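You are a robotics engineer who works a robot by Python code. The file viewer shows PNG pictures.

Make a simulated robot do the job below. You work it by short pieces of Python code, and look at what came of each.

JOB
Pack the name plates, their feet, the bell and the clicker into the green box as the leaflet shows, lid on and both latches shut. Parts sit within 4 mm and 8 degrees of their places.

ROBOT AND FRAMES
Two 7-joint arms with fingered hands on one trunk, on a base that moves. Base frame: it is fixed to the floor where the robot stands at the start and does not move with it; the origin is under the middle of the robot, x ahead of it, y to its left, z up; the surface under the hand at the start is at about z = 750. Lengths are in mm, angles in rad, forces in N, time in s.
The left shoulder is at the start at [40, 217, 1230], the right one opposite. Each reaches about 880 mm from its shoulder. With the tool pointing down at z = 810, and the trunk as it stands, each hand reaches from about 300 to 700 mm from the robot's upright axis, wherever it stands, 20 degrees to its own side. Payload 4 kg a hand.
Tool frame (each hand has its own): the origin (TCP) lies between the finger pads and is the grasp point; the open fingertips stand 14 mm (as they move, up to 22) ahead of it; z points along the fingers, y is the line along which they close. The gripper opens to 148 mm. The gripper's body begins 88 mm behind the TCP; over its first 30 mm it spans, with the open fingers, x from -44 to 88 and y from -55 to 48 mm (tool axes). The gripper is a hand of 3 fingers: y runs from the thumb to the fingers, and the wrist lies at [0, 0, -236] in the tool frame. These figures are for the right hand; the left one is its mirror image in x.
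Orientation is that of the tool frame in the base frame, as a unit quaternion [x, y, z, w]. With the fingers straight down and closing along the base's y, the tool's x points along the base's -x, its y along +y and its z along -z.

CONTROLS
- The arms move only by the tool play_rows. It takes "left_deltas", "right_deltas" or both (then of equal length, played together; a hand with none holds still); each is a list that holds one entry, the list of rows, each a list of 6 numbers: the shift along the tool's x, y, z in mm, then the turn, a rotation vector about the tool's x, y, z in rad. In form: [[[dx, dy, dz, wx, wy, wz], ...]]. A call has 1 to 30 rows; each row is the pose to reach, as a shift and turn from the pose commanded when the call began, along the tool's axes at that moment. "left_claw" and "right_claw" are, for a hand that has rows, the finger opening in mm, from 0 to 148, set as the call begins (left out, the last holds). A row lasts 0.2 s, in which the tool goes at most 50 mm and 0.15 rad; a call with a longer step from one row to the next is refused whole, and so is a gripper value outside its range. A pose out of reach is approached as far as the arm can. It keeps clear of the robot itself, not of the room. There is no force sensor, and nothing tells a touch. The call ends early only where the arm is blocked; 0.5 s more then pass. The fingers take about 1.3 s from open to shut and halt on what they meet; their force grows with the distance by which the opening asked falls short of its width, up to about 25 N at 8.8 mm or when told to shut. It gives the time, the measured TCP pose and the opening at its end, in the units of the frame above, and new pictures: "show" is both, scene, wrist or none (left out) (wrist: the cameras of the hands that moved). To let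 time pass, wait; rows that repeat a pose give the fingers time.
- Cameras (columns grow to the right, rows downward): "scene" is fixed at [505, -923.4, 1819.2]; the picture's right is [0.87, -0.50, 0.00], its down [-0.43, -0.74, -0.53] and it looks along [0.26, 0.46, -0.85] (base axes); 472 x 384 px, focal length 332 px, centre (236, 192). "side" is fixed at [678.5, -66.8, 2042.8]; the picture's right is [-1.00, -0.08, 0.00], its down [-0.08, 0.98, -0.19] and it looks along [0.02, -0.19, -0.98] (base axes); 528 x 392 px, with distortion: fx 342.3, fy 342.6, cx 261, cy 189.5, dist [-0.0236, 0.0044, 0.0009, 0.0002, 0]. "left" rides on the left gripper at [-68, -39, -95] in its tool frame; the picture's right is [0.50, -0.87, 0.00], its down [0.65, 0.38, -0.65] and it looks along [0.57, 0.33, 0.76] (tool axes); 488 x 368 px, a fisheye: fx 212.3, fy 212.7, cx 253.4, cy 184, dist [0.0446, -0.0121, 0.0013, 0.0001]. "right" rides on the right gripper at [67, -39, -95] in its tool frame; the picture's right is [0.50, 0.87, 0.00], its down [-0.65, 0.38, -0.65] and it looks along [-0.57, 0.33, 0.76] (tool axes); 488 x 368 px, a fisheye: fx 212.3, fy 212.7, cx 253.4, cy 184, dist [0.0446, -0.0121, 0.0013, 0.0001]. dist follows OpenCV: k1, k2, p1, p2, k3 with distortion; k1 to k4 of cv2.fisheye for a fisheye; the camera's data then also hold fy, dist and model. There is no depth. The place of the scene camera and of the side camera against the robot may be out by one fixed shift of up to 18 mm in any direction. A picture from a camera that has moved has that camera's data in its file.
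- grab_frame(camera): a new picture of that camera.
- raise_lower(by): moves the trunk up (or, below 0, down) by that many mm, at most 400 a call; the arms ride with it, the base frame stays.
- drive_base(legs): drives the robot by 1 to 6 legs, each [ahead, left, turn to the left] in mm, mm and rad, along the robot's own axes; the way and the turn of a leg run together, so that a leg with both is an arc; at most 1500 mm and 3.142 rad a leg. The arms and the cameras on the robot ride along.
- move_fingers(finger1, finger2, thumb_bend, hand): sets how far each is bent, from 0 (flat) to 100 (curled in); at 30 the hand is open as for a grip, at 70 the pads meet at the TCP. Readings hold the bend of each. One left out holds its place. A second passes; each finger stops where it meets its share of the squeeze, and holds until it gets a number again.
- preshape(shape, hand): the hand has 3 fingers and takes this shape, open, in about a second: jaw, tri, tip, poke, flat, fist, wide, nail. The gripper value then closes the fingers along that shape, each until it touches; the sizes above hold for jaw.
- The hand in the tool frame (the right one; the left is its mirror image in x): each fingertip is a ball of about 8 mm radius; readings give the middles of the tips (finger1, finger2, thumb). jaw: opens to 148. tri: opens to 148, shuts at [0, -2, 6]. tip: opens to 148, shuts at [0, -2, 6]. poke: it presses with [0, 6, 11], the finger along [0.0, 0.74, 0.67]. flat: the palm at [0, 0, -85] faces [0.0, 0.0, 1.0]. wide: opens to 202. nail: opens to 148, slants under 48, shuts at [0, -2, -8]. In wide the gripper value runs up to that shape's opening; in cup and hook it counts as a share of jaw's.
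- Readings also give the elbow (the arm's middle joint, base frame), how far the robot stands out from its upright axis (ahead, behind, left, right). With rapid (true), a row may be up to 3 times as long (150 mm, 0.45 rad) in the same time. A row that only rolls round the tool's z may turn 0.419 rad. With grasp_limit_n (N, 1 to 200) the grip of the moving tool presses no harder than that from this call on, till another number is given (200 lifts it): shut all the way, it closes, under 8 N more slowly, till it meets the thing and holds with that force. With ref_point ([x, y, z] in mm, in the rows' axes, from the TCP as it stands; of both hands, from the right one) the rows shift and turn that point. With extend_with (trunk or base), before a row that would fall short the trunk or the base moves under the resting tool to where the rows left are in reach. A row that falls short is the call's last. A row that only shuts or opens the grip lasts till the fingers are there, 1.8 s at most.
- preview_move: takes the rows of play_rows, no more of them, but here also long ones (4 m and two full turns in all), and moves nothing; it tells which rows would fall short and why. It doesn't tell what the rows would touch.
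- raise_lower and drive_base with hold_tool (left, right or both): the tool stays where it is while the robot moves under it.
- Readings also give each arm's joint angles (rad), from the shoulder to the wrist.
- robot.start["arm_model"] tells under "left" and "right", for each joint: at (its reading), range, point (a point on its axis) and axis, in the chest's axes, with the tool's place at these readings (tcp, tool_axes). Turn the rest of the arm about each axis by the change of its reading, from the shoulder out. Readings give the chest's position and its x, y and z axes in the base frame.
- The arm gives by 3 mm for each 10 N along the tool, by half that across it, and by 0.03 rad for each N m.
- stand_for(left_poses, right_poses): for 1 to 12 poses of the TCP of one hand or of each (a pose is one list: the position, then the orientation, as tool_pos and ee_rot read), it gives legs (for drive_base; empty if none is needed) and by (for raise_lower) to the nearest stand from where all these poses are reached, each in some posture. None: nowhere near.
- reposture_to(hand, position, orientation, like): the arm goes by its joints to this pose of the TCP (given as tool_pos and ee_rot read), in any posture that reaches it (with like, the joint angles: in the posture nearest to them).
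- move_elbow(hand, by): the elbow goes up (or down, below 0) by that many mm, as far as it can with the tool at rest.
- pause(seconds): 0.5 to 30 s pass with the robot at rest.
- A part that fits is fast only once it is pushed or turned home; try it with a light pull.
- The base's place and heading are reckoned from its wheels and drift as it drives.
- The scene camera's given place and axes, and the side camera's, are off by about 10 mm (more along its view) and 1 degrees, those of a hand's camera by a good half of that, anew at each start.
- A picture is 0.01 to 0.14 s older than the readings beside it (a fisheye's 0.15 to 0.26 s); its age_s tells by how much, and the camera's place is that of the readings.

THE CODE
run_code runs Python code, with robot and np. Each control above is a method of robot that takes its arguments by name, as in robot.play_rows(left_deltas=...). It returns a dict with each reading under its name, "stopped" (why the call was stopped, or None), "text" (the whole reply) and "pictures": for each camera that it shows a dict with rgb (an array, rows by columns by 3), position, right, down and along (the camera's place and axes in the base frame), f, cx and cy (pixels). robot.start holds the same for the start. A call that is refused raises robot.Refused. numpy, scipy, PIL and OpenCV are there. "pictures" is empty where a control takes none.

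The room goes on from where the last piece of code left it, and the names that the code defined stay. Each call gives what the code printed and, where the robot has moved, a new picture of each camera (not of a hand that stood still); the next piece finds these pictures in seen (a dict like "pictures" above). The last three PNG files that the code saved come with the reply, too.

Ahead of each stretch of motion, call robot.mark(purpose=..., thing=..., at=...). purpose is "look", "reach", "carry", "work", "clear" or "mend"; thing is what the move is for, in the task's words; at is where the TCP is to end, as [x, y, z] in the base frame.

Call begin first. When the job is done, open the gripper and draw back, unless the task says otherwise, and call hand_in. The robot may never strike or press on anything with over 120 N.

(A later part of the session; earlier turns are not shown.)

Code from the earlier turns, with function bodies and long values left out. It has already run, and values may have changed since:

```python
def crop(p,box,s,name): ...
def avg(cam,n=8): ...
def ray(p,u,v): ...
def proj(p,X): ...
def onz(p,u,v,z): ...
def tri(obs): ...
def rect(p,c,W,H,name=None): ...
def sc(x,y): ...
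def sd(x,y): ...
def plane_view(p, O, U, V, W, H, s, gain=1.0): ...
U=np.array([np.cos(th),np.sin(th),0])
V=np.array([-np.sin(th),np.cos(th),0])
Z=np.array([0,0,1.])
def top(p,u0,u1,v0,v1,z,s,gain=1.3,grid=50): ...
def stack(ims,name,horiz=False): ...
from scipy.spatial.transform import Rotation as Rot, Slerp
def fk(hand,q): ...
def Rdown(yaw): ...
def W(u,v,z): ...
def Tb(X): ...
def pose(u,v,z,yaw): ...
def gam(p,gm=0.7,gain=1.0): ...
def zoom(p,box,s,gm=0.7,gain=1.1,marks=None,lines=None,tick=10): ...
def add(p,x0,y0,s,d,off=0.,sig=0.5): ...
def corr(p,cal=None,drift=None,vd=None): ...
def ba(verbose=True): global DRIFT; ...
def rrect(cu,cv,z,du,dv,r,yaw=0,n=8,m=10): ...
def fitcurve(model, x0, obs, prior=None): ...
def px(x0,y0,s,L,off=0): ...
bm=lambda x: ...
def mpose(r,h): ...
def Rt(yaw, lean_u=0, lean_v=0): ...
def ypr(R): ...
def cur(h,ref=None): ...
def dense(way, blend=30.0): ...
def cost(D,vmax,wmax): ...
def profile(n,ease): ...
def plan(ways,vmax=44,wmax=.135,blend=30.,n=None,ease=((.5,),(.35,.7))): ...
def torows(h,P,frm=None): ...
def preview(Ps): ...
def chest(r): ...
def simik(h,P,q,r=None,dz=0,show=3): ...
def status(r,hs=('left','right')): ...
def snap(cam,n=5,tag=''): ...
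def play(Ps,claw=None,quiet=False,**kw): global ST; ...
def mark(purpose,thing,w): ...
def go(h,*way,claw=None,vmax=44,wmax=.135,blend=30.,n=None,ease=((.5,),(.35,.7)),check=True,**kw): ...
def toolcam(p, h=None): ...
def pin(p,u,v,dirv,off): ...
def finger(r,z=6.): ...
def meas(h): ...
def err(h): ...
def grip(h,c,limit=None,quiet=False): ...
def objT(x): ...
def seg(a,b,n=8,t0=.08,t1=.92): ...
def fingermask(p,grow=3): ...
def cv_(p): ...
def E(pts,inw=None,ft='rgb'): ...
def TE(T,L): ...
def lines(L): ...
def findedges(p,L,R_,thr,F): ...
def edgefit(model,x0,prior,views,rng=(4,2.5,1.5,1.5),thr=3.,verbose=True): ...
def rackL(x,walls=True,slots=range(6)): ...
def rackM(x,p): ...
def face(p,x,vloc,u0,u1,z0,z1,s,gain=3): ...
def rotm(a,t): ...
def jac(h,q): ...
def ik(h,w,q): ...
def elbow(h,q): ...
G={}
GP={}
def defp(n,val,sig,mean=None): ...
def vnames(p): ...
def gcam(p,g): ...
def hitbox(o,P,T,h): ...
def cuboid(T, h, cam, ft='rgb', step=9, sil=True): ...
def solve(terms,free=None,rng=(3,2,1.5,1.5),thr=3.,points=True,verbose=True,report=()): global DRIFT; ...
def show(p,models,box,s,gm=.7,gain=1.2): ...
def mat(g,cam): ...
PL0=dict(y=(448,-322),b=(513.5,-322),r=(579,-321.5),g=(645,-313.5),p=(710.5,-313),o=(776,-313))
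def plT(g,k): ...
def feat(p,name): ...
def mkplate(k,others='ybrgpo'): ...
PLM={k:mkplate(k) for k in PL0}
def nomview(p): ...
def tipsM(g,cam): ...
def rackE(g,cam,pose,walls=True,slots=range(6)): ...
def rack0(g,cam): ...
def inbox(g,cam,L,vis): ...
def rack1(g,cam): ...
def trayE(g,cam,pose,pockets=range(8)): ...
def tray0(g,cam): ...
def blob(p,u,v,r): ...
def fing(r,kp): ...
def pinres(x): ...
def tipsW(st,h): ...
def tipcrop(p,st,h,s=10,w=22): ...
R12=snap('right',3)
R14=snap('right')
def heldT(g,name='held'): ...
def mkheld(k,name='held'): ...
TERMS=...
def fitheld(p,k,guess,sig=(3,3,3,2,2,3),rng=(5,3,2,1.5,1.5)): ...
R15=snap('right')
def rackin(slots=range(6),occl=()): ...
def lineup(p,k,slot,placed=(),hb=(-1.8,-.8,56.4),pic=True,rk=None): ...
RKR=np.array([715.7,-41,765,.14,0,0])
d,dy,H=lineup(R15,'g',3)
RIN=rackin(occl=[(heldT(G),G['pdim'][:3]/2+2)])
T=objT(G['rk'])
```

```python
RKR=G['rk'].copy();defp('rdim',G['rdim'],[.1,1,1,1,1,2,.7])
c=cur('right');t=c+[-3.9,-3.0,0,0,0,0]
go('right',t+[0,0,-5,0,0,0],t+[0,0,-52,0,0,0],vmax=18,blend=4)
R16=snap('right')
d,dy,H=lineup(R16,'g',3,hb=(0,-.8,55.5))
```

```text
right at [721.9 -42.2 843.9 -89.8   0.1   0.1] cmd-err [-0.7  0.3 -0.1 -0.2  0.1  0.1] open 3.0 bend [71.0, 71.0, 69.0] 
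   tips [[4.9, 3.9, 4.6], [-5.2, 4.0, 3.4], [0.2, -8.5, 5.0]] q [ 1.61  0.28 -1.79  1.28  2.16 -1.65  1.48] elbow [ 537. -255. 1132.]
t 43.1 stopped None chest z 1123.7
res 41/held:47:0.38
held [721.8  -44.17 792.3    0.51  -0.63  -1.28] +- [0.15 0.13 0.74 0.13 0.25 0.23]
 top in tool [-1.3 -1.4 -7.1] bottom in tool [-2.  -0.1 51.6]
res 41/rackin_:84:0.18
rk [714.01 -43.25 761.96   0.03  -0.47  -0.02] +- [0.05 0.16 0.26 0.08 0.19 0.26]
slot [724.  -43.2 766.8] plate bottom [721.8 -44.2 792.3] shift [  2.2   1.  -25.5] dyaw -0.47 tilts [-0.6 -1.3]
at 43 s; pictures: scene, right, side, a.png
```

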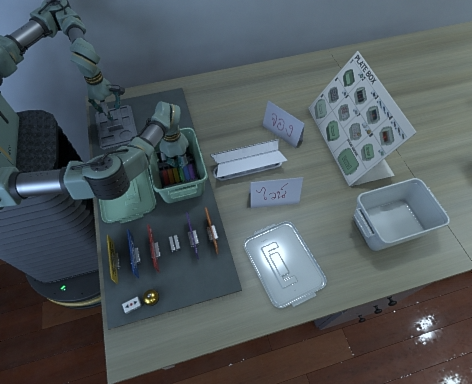

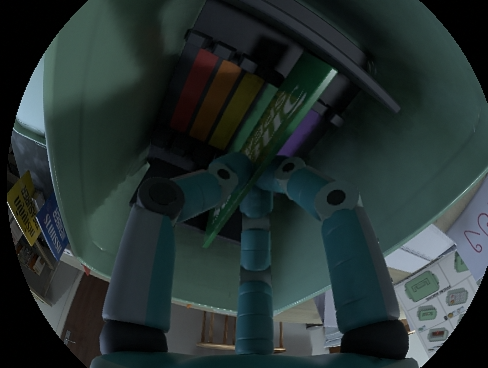

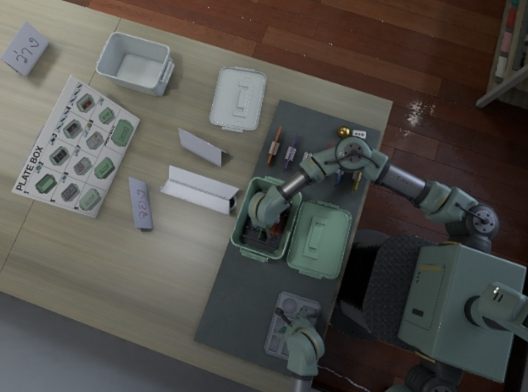

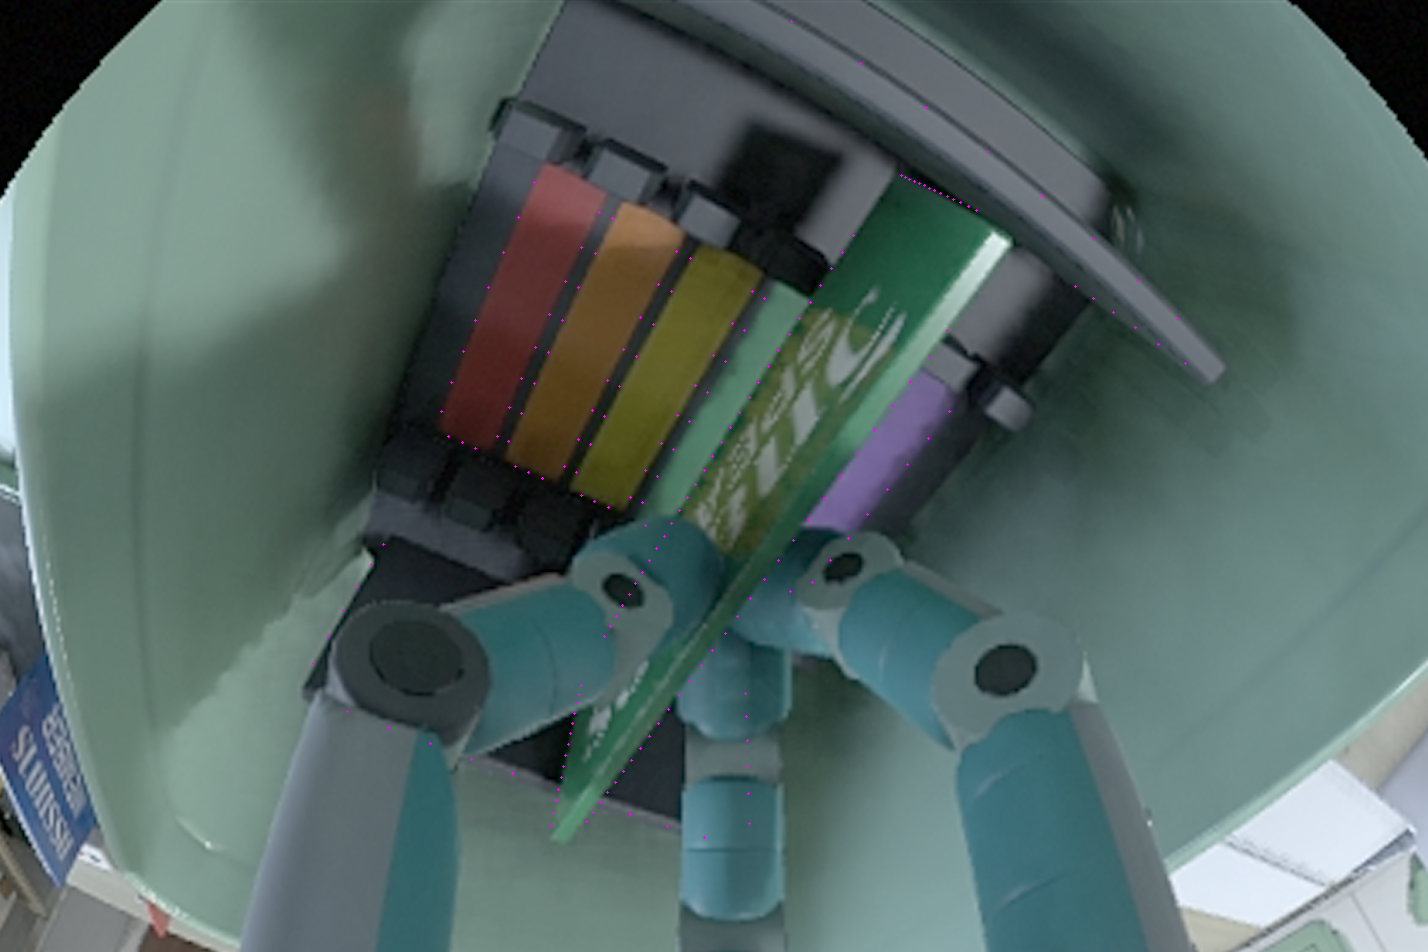

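```python
def camRT(p): q=corr(p);return np.array([q['right'],q['down'],q['along']]).T,np.array(q['position'])
def carryover(x,p0,p1):
    R0_,t0_=camRT(p0);R1_,t1_=camRT(p1);T=objT(x);o=T(np.zeros(3));Ro=(T(np.eye(3))-o).T
    o2=R1_@R0_.T@(o-t0_)+t1_;R2_=np.array([U,V,Z])@R1_@R0_.T@Ro
    z=R2_[:,2];ax=np.cross([0,0,1],z);rv=ax/max(np.linalg.norm(ax),1e-12)*np.arccos(min(1,z[2]));Ry=Rot.from_rotvec(-rv).as_matrix()@R2_
    return np.r_[Tb(o2),np.degrees([np.arctan2(Ry[1,0],Ry[0,0]),rv[0],rv[1]])]
h14=carryover([645.82,-315.52,798.82,-.17,.63,-.48],R14,R16);h15=carryover([727.32,-40.29,841.39,.17,.77,-.47],R15,R16)
print(h14.round(2),h15.round(2))
s=Tb(objT(G['rk'])([10,0,G['rdim'][3]]));d=s-(h14[:3]+h15[:3])/2;print(s.round(1),d.round(1))
t=cur('right')+[d[0],d[1],0,0,0,0]
go('right',t+[0,0,-3,0,0,0],t+[0,0,d[2]+1.5,0,0,0],vmax=8,blend=2)
R17=snap('right')
stack([zoom(R16,(140,0,400,260),3.5,.6,1.4),zoom(R17,(140,0,400,260),3.5,.6,1.4)],'a.png',True)
```

```text
[722.08 -43.55 788.22   0.04   0.55  -0.47] [721.95 -43.55 788.84   0.22   0.74  -0.49]
[724.  -43.2 766.8] [  2.    0.3 -21.7]
right at [725.3 -43.  823.5 -89.8   0.1   0.1] cmd-err [ 0.7 -0.9 -0.3 -0.2  0.1  0.1] open 3.0 bend [71.0, 71.0, 69.0] 
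   tips [[4.9, 3.9, 4.6], [-5.2, 4.0, 3.4], [0.2, -8.5, 5.0]] q [ 1.57  0.27 -1.79  1.26  2.12 -1.62  1.45] elbow [ 544. -253. 1118.]
t 44.5 stopped None chest z 1123.6
at 44 s; pictures: scene, right, side, a.png
```

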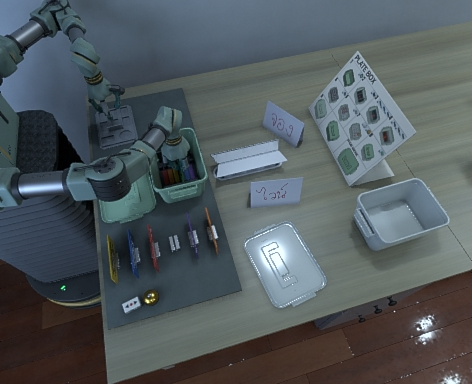

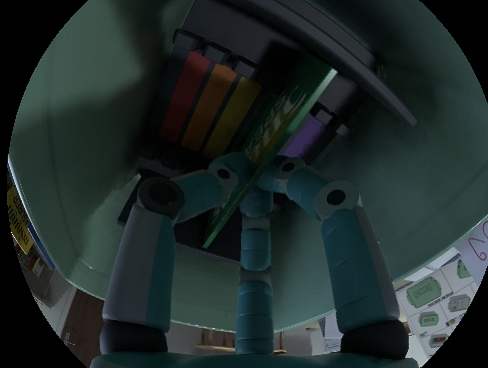

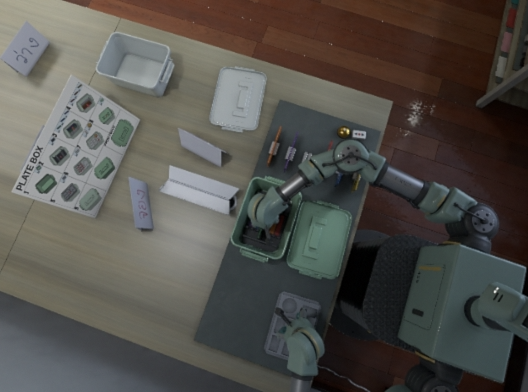

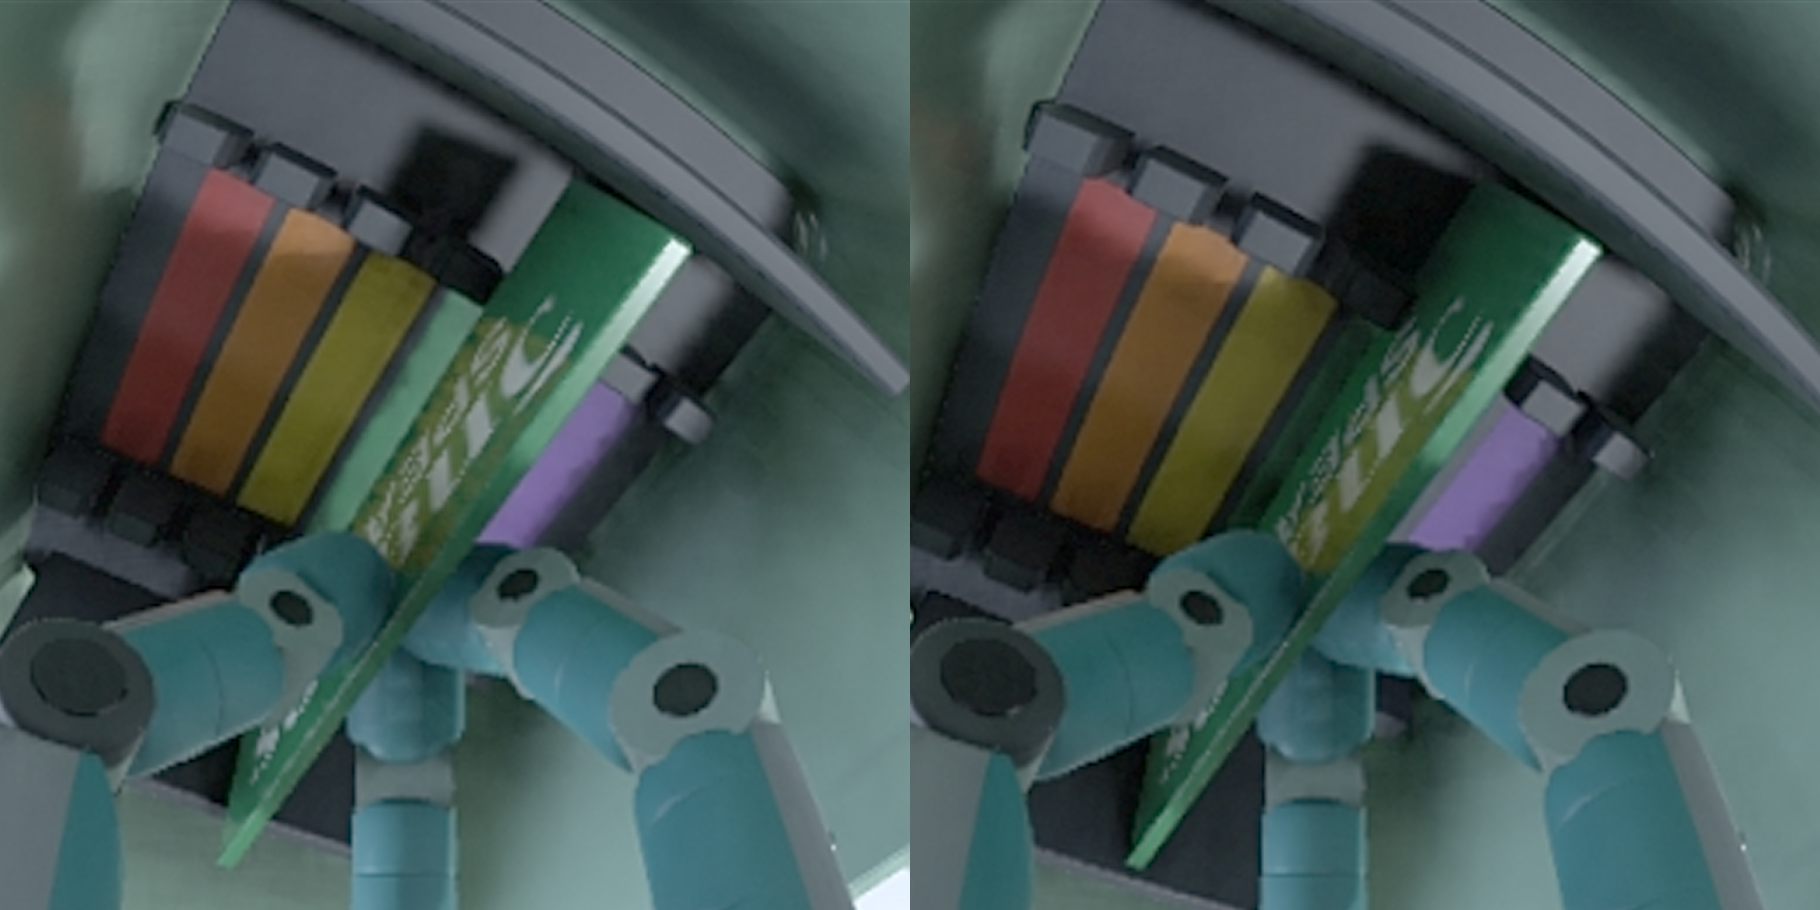

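```python
GP['rdim']=(G['rdim'].copy(),np.zeros(7))
def release(h,op,rows=2):
    return play({h:np.array([cur(h)]*1)},{h:op},quiet=True)
mark('clear','green name plate',(724,-43,900))
release('right',22)
def toplate(k,name,yaw=-90,z=824.5):
    s=1 if yaw<0 else -1
    g=np.array([G['pl_'+k][0]+2.2*s,G['pl_'+k][1]+.6,z,yaw+.1,0,0]);c=cur('right')
    mark('reach',name+' name plate',g)
    up=c.copy();up[2]=925;ov=g+[0,0,925-z-15,0,0,0]
    return g,up,ov
g,up,ov=toplate('b','blue')
go('right',up,ov,g+[0,0,35,0,0,0],g,claw=30,blend=[45,50,10],vmax=42,ease=((.4,.7),(.2,.35,.6)))
R18=snap('right',3)
solve([(R18,PLM['b'],['pl_b'])],free=['pl_b'],points=False)
print('plate in tool y',G['pl_b'][0]-meas('right')[0])
show(R18,[PLM['b']],(60,0,440,280),3.2).save('a.png')
```

```text
right at [ 513.4 -323.6  823.8  -90.     0.1    0.1] cmd-err [-0.2 -0.2 -0.7 -0.1  0.1  0.1] open 30.9 bend [62.0, 62.0, 61.0] 
   tips [[20.7, 11.5, 6.7], [-19.6, 11.2, 6.1], [0.1, -23.5, 5.3]] q [ 1.64  1.25 -1.89  2.16  1.92 -1.61  1.39] elbow [ 322. -518. 1126.]
t 50.0 stopped None chest z 1123.1
res 43/plb:27:0.15
pl_b [ 513.01 -322.64    0.01   -0.15] +- [0.1  0.08 0.07 0.12]
plate in tool y -0.43221054224022737
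at 50 s; pictures: scene, right, side, a.png
```

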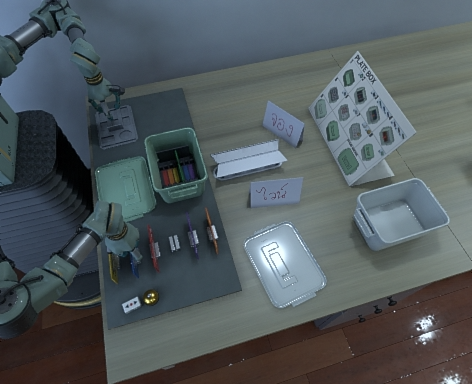

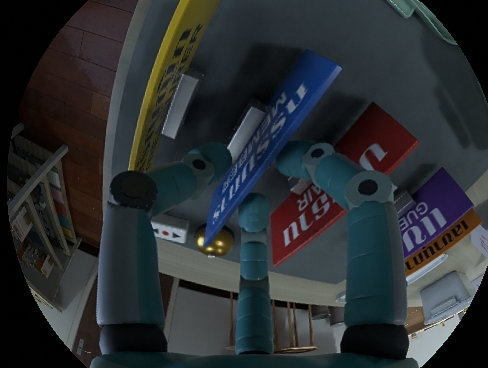

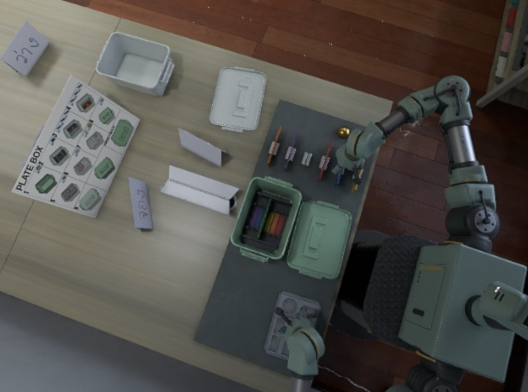

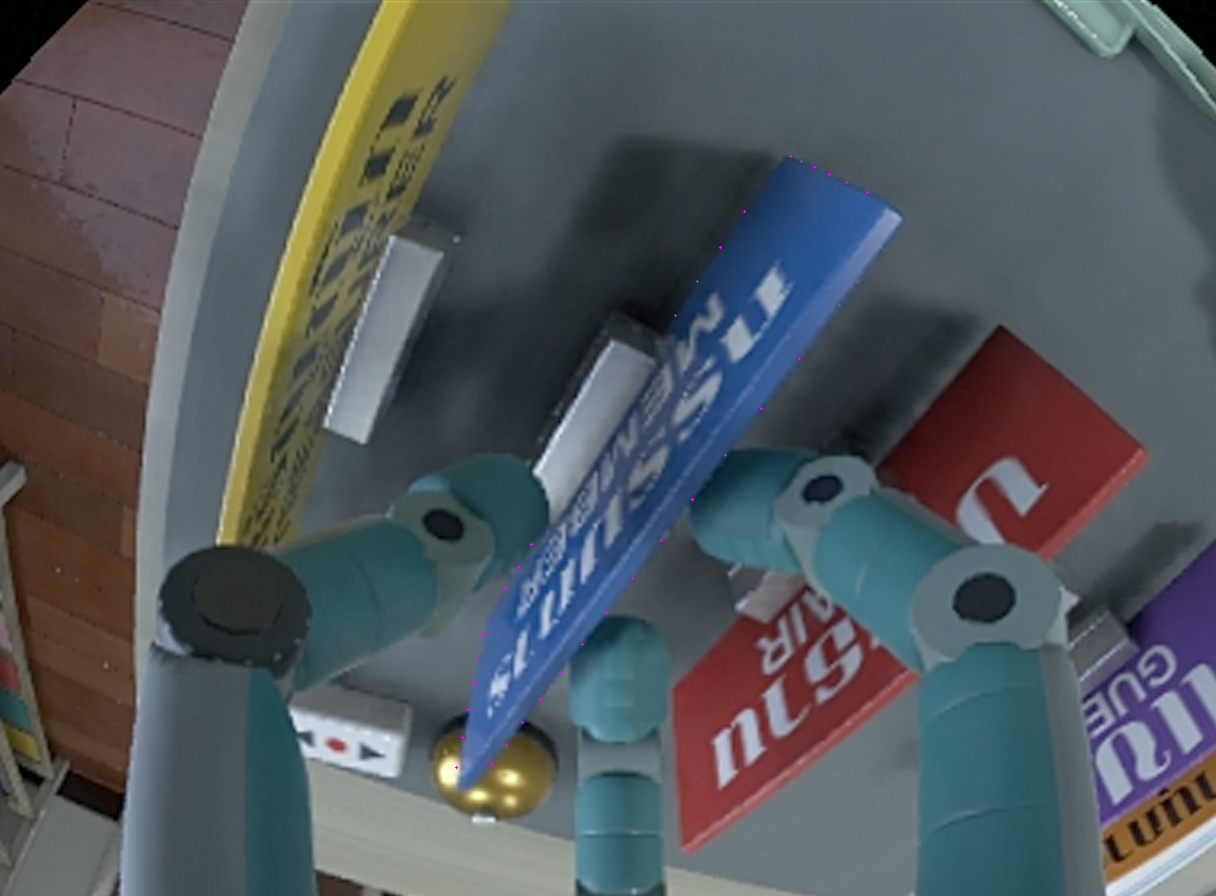

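```python
SLOT=dict(r=0,o=1,y=2,g=3,b=4,p=5);PLACED=[3]
RKR=G['rk'].copy()
def slotpos(k): return Tb(objT(RKR)([(SLOT[k]-2.5)*20,0,G['rdim'][3]]))
def pick_and_carry(k,name,yaw=-90):
    global HP,HV
    grip('right',0)
    HV=snap('right',4);x=G['pl_'+k]
    HP=fitheld(HV,k,[x[0],x[1],768.5,x[2],0,0],sig=(3,2,1,1,.5,2))
    c=cur('right');s=slotpos(k);off=meas('right')[:3]-HP[:3]
    t=np.r_[s+off,c[3]+RKR[3]-HP[3],0,0];mark('carry',name+' name plate',t+[0,0,11,0,0,0])
    a=c+[0,0,25,0,0,0];b=c.copy();b[2]=968;d=t.copy();d[2]=968;e=t.copy();e[2]=897
    go('right',a,b,d,e,blend=[5,45,45],ease=((.15,.3,.6),(.25,.6)))
    return snap('right')
def check(p,k,pic='a.png'):
    global RKR
    h=carryover(HP,HV,p);defp('held',h,[.7,.7,.7,.7,.7,1.5]);solve([(p,mkheld(k),['held'])],free=['held'],points=False,rng=(2.5,2,1.5))
    H=G['held'];print(' carried over',h.round(1))
    occ=[(heldT(G),G['pdim'][:3]/2+2)];T=objT(RKR)
    for j in PLACED: occ.append(((lambda j:lambda L:T(np.asarray(L,float)+[(j-2.5)*20,0,35]))(j),np.array([3.5,77,32])))
    defp('rk',RKR,[2,2,1,.5,.2,.2]);m=rackin(occl=occ);solve([(p,m,['rk'])],free=['rk'],points=False,rng=(4,3,2,1.5,1.5))
    s=Tb(objT(G['rk'])([(SLOT[k]-2.5)*20,0,G['rdim'][3]]));d=s-H[:3]
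    print('slot',s.round(1),'shift',d.round(1),'(carried over:',(s-h[:3]).round(1),') dyaw %.2f'%(G['rk'][3]-H[3]),'tilts',H[4:].round(1))
    if pic: show(p,[mkheld(k),m],(60,0,440,280),3.4,.6,1.4).save(pic)
    return d,G['rk'][3]-H[3]
R19=pick_and_carry('b','blue')
d,dy=check(R19,'b')
```

```text
right at [ 514.4 -323.8  823.6  -89.8    0.     0. ] cmd-err [ 0.8 -0.4 -0.9  0.1  0.   0. ] open 3.9 bend [70.0, 70.0, 68.0] 
   tips [[7.3, 4.6, 4.8], [-5.1, 3.7, 6.4], [-0.7, -11.7, 6.0]] q [ 1.64  1.25 -1.89  2.16  1.93 -1.61  1.39] elbow [ 322. -518. 1126.]
t 51.7 stopped None chest z 1123.1
res 44/held:61:0.20
held [ 511.48 -323.38  769.28   -0.01   -0.24   -2.42] +- [0.12 0.1  0.56 0.09 0.2  0.17]
 top in tool [ 0.7 -5.4 -4.4] bottom in tool [ 0.4 -2.9 54.3]
right at [746.  -43.6 898.2 -90.    0.1   0.1] cmd-err [-0.9 -0.   1.2 -0.1  0.1  0.1] open 4.3 bend [71.0, 71.0, 68.0] 
   tips [[5.1, 4.7, 4.1], [-4.7, 4.1, 5.2], [0.7, -9.7, 5.4]] q [ 1.69  0.24 -1.76  1.15  2.28 -1.76  1.42] elbow [ 539. -239. 1160.]
t 56.3 stopped None chest z 1124.6
res 45/held:61:0.10
held [745.37 -44.9  843.87  -0.47  -0.8   -0.74] +- [0.09 0.11 0.42 0.1  0.2  0.13]
 carried over [745.2 -44.3 843.3  -0.   -0.2  -2.4]
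res 45/rackin_:106:0.15
rk [713.74 -44.4  763.41   0.17  -0.31   0.01] +- [0.06 0.16 0.33 0.1  0.15 0.18]
slot [743.7 -44.3 768.2] shift [ -1.6   0.6 -75.6] (carried over: [ -1.5   0.1 -75.1] ) dyaw 0.64 tilts [-0.8 -0.7]
at 56 s; pictures: scene, right, side, a.png
```

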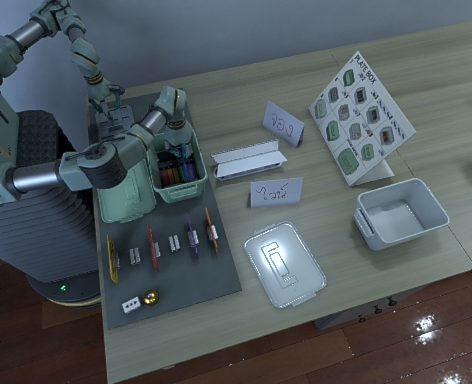

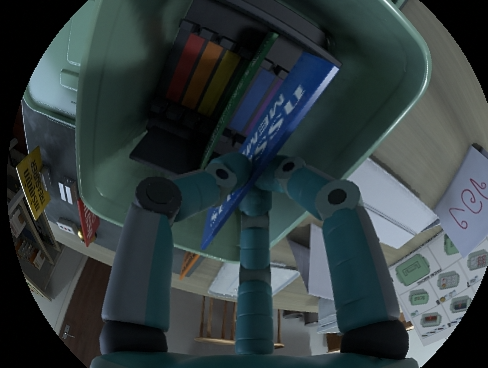

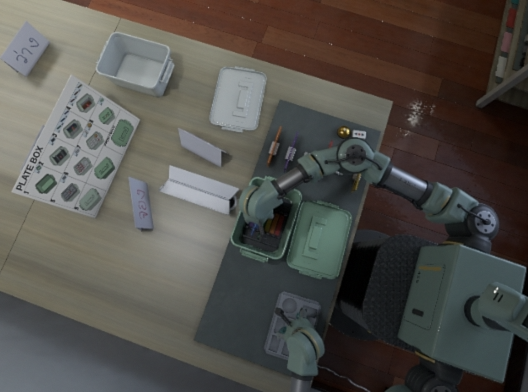

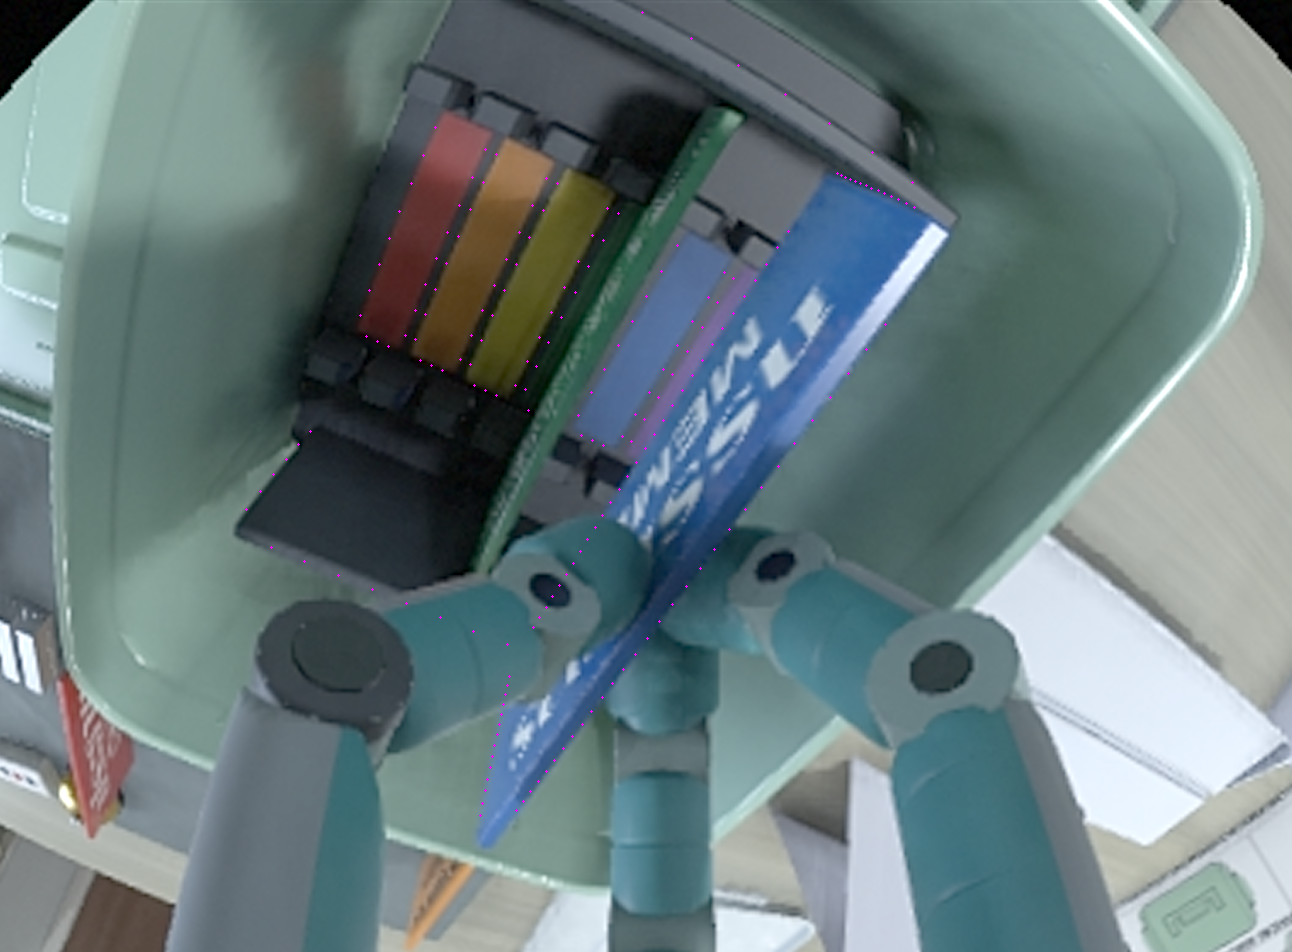

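```python
def insert(p,k,name,d,dy,above=11.5,op=15):
    global HP,HV,RKR
    HP,HV=G['held'].copy(),p
    t=cur('right')+[d[0],d[1],0,dy*.8,0,0]
    go('right',t+[0,0,-4,0,0,0],t+[0,0,d[2]+21.5,0,0,0],vmax=18,blend=4)
    p2=snap('right',4);d,dy=check(p2,k)
    assert abs(d[0])<4 and abs(d[1])<3.5 and -25<d[2]<-17,d
    t=cur('right')+[d[0]*.6,d[1]*.5,0,0,0,0]
    go('right',t+[0,0,-2,0,0,0],t+[0,0,d[2]+above,0,0,0],vmax=7,blend=2,ease=((.7,),(.6,)))
    p3=snap('right',4);d,dy=check(p3,k,None)
    return p3,d
p3,d=insert(R19,'b','blue',d,dy)
zoom(p3,(140,0,400,260),4,.6,1.4).save('b.png')
```

```text
right at [743.4 -44.6 843.  -89.2  -0.1  -0.1] cmd-err [-1.9 -1.6  0.1  0.1 -0.1 -0.1] open 4.3 bend [71.0, 71.0, 68.0] 
   tips [[5.1, 4.7, 4.1], [-4.7, 4.1, 5.2], [0.7, -9.7, 5.4]] q [ 1.59  0.24 -1.77  1.14  2.17 -1.68  1.38] elbow [ 544. -238. 1124.]
t 57.7 stopped None chest z 1124.6
res 46/held:48:0.33
held [743.18 -45.96 789.55  -0.74  -2.36  -0.  ] +- [0.11 0.11 0.48 0.12 0.22 0.19]
 carried over [743.4 -45.  789.2   0.   -0.8  -0.8]
res 46/rackin_:82:0.19
rk [713.87 -44.41 761.71   0.29  -0.44   0.02] +- [0.06 0.14 0.3  0.08 0.16 0.16]
slot [743.9 -44.2 766.5] shift [  0.7   1.7 -23. ] (carried over: [  0.4   0.8 -22.6] ) dyaw 1.02 tilts [-2.4 -0. ]
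right at [746.7 -42.3 832.4 -89.2  -0.1  -0.1] cmd-err [ 1.  -0.2  1.1  0.1 -0.1 -0.1] open 4.3 bend [71.0, 71.0, 68.0] 
   tips [[5.1, 4.7, 4.1], [-4.7, 4.1, 5.2], [0.7, -9.7, 5.4]] q [ 1.57  0.23 -1.77  1.13  2.15 -1.66  1.37] elbow [ 543. -234. 1115.]
t 58.7 stopped None chest z 1124.5
res 47/held:56:0.24
held [743.46 -45.05 780.99  -0.7   -2.71   0.14] +- [0.11 0.15 0.46 0.12 0.27 0.15]
 carried over [743.9 -43.7 779.3  -0.1  -0.9  -0.6]
res 47/rackin_:82:0.20
rk [713.5  -43.5  763.21   0.11  -0.52   0.05] +- [0.06 0.13 0.28 0.08 0.15 0.17]
slot [743.5 -43.4 768. ] shift [  0.    1.7 -13. ] (carried over: [ -0.4   0.3 -11.3] ) dyaw 0.82 tilts [-2.7  0.1]
at 59 s; pictures: scene, right, side, a.png, b.png
```

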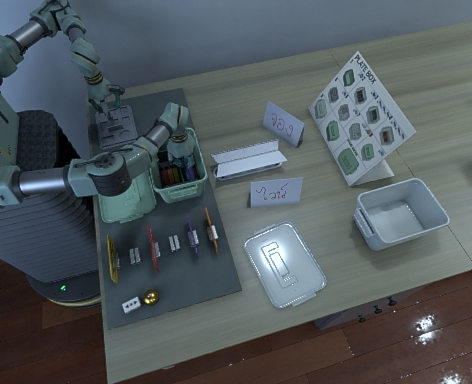

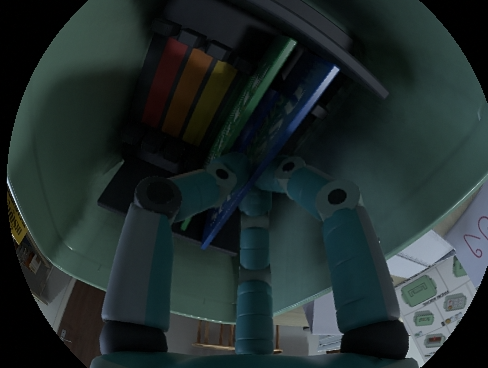

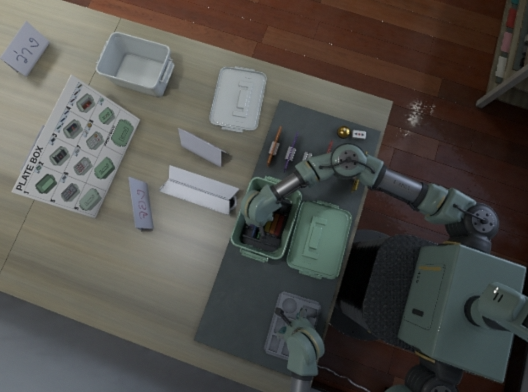

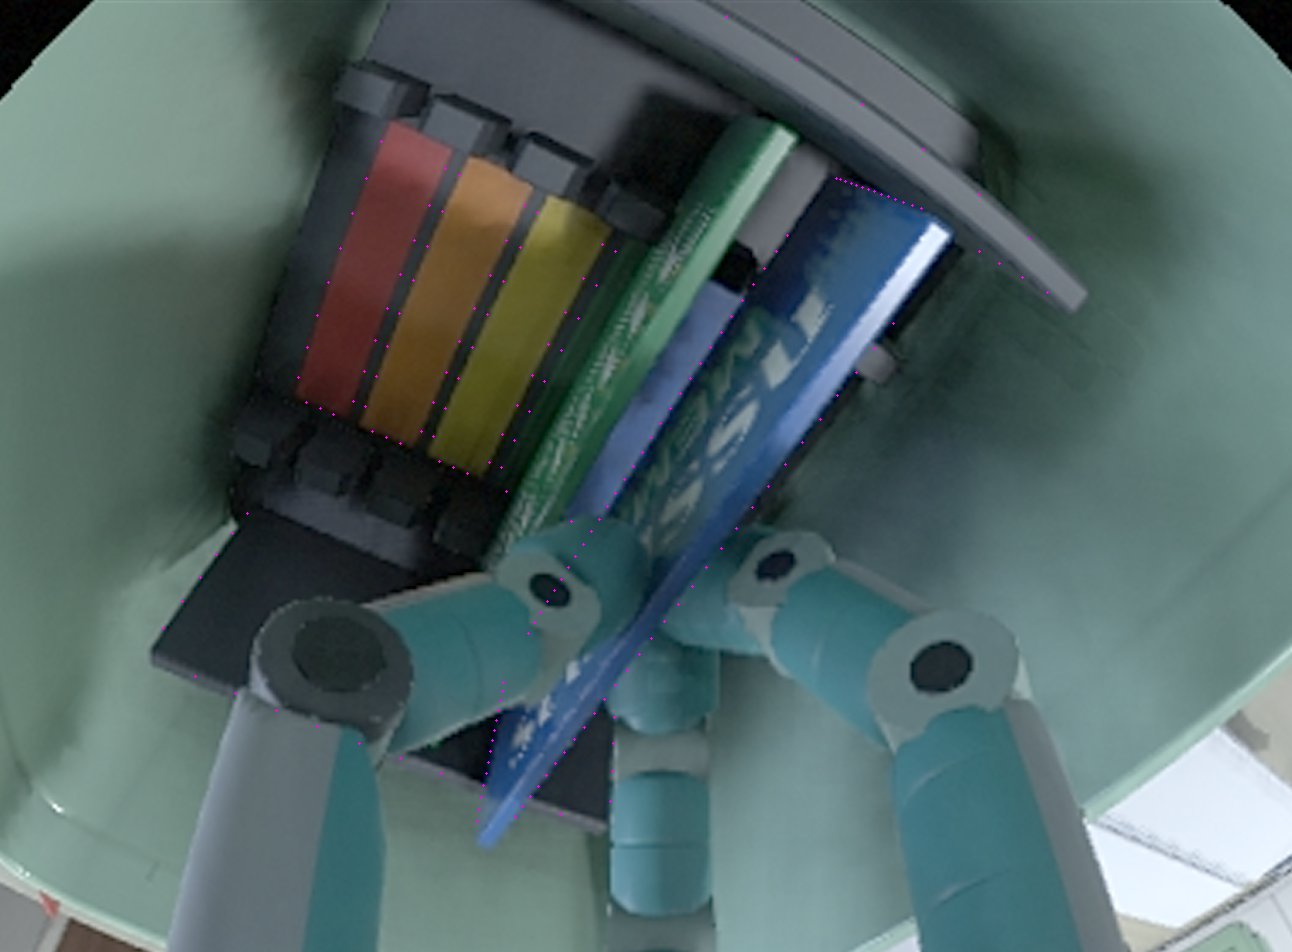

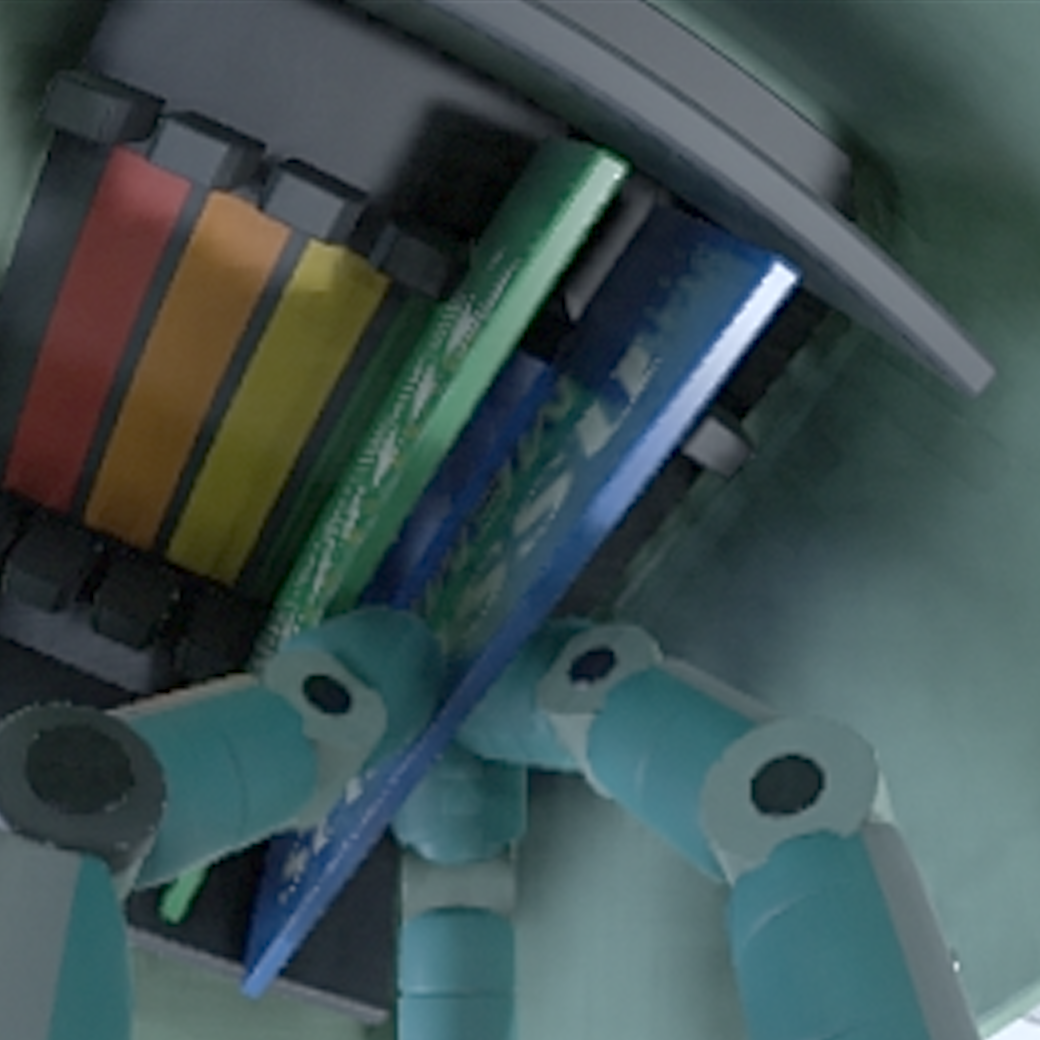

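```python
mark('clear','blue name plate',(745,-43,900))
r=release('right',15);status(r,['right'])
R20=snap('right',4)
zoom(R20,(140,0,400,260),4,.6,1.4).save('b.png')
```

```text
right at [746.9 -42.3 832.6 -89.2   0.    0. ] cmd-err [ 1.2 -0.2  1.3  0.1  0.   0. ] open 13.7 bend [67.0, 66.0, 66.0] 
   tips [[12.1, 6.5, 5.6], [-12.8, 7.4, 5.9], [0.1, -14.9, 5.9]] q [ 1.57  0.23 -1.77  1.13  2.15 -1.66  1.37] elbow [ 543. -234. 1115.]
t 60.1 stopped None chest z 1124.6
at 60 s; pictures: scene, right, side, b.png
```

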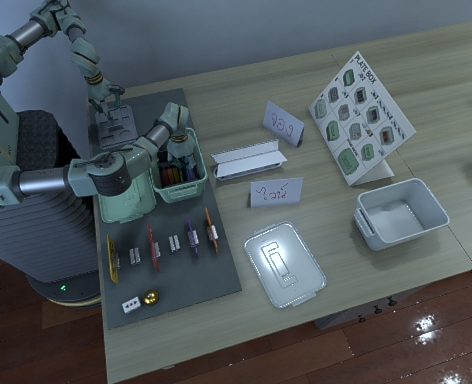

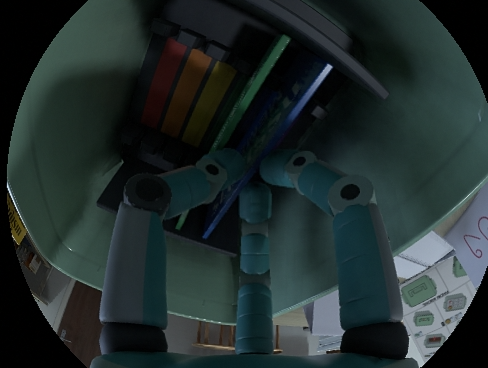

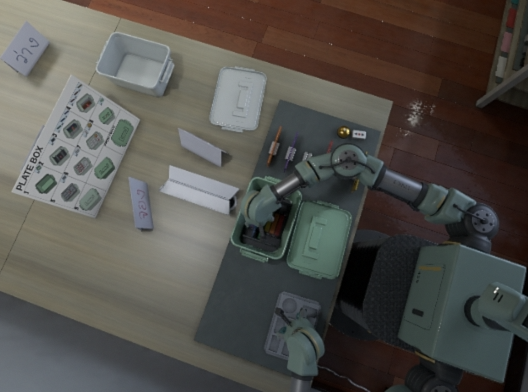

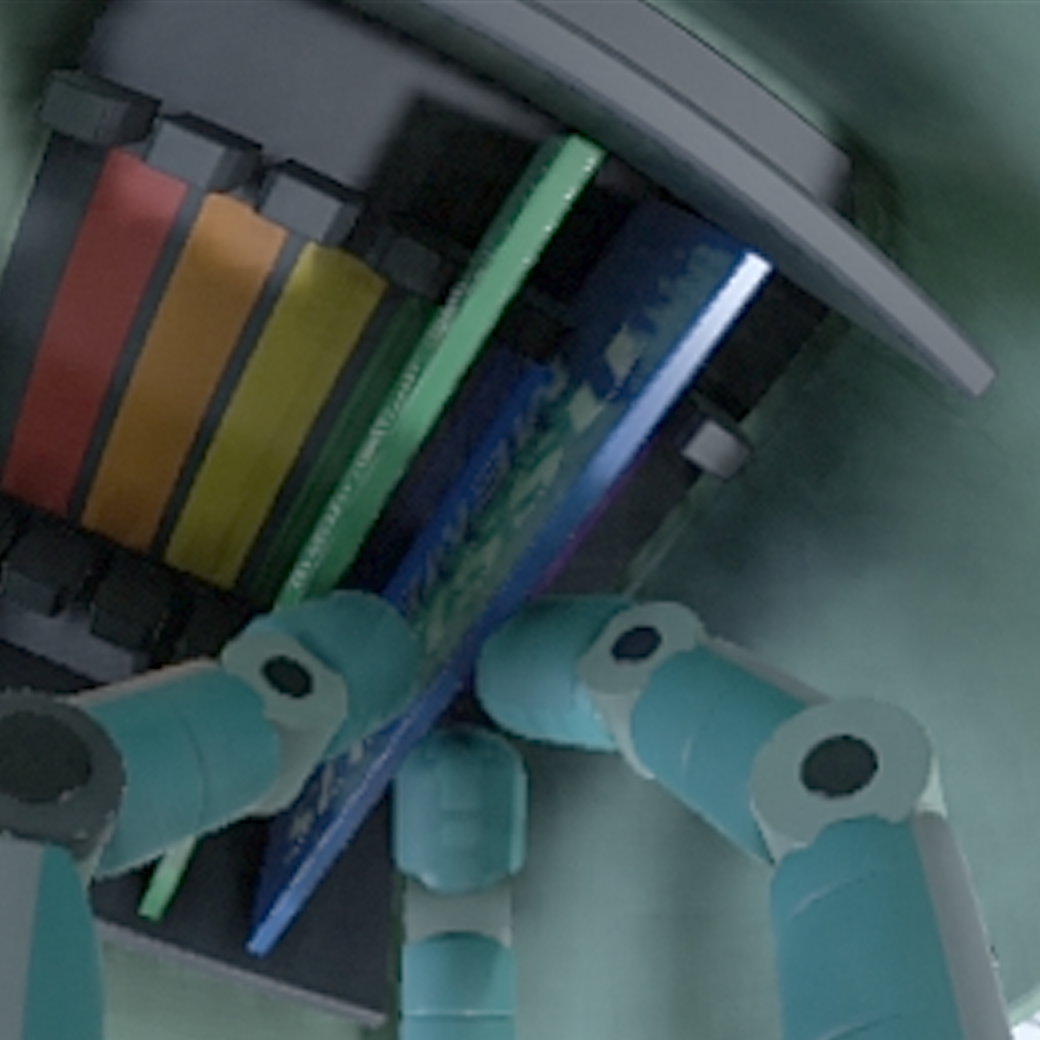

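```python
PLACED=[3,4]
def leave_and_reach(k,name,yaw=-90,z=825.5):
    c=cur('right');go('right',c+[0,0,40,0,0,0],vmax=30,ease=((.6,),(.8,)),quiet=True,check=False)
    pv=snap('right',3)
    g,up,ov=toplate(k,name,yaw,z)
    go('right',up,ov,g+[0,0,35,0,0,0],g,claw=30,blend=[35,50,10],vmax=44,ease=((.6,),(.2,.35,.6)))
    p=snap('right',3);GP['pl_'+k]=(G['pl_'+k].copy(),np.array([3,3,1,.3]))
    solve([(p,PLM[k],['pl_'+k])],free=['pl_'+k],points=False)
    print('plate - tcp',(G['pl_'+k][:2]-meas('right')[:2]).round(1))
    stack([zoom(pv,(100,0,400,260),3,.6,1.4),show(p,[PLM[k]],(100,0,400,260),3)],'b.png',True)
PLM={k:mkplate(k,'') for k in PL0}
leave_and_reach('p','purple')
```

```text
right at [ 711.8 -316.6  827.1  -89.8    0.1    0.2] cmd-err [-0.4 -1.6  1.6  0.1  0.1  0.2] open 29.4 bend [62.0, 62.0, 62.0] 
   tips [[20.2, 10.8, 6.7], [-20.4, 10.5, 5.7], [0.9, -23.4, 5.4]] q [ 1.52  0.81 -1.69  1.33  2.09 -1.69  1.02] elbow [ 454. -421. 1111.]
t 64.6 stopped None chest z 1124.1
res 50/plp:26:0.06
pl_p [ 710.1  -314.03   -0.34    0.38] +- [0.11 0.09 0.06 0.12]
plate - tcp [-1.7  2.6]
at 65 s; pictures: scene, right, side, b.png
```

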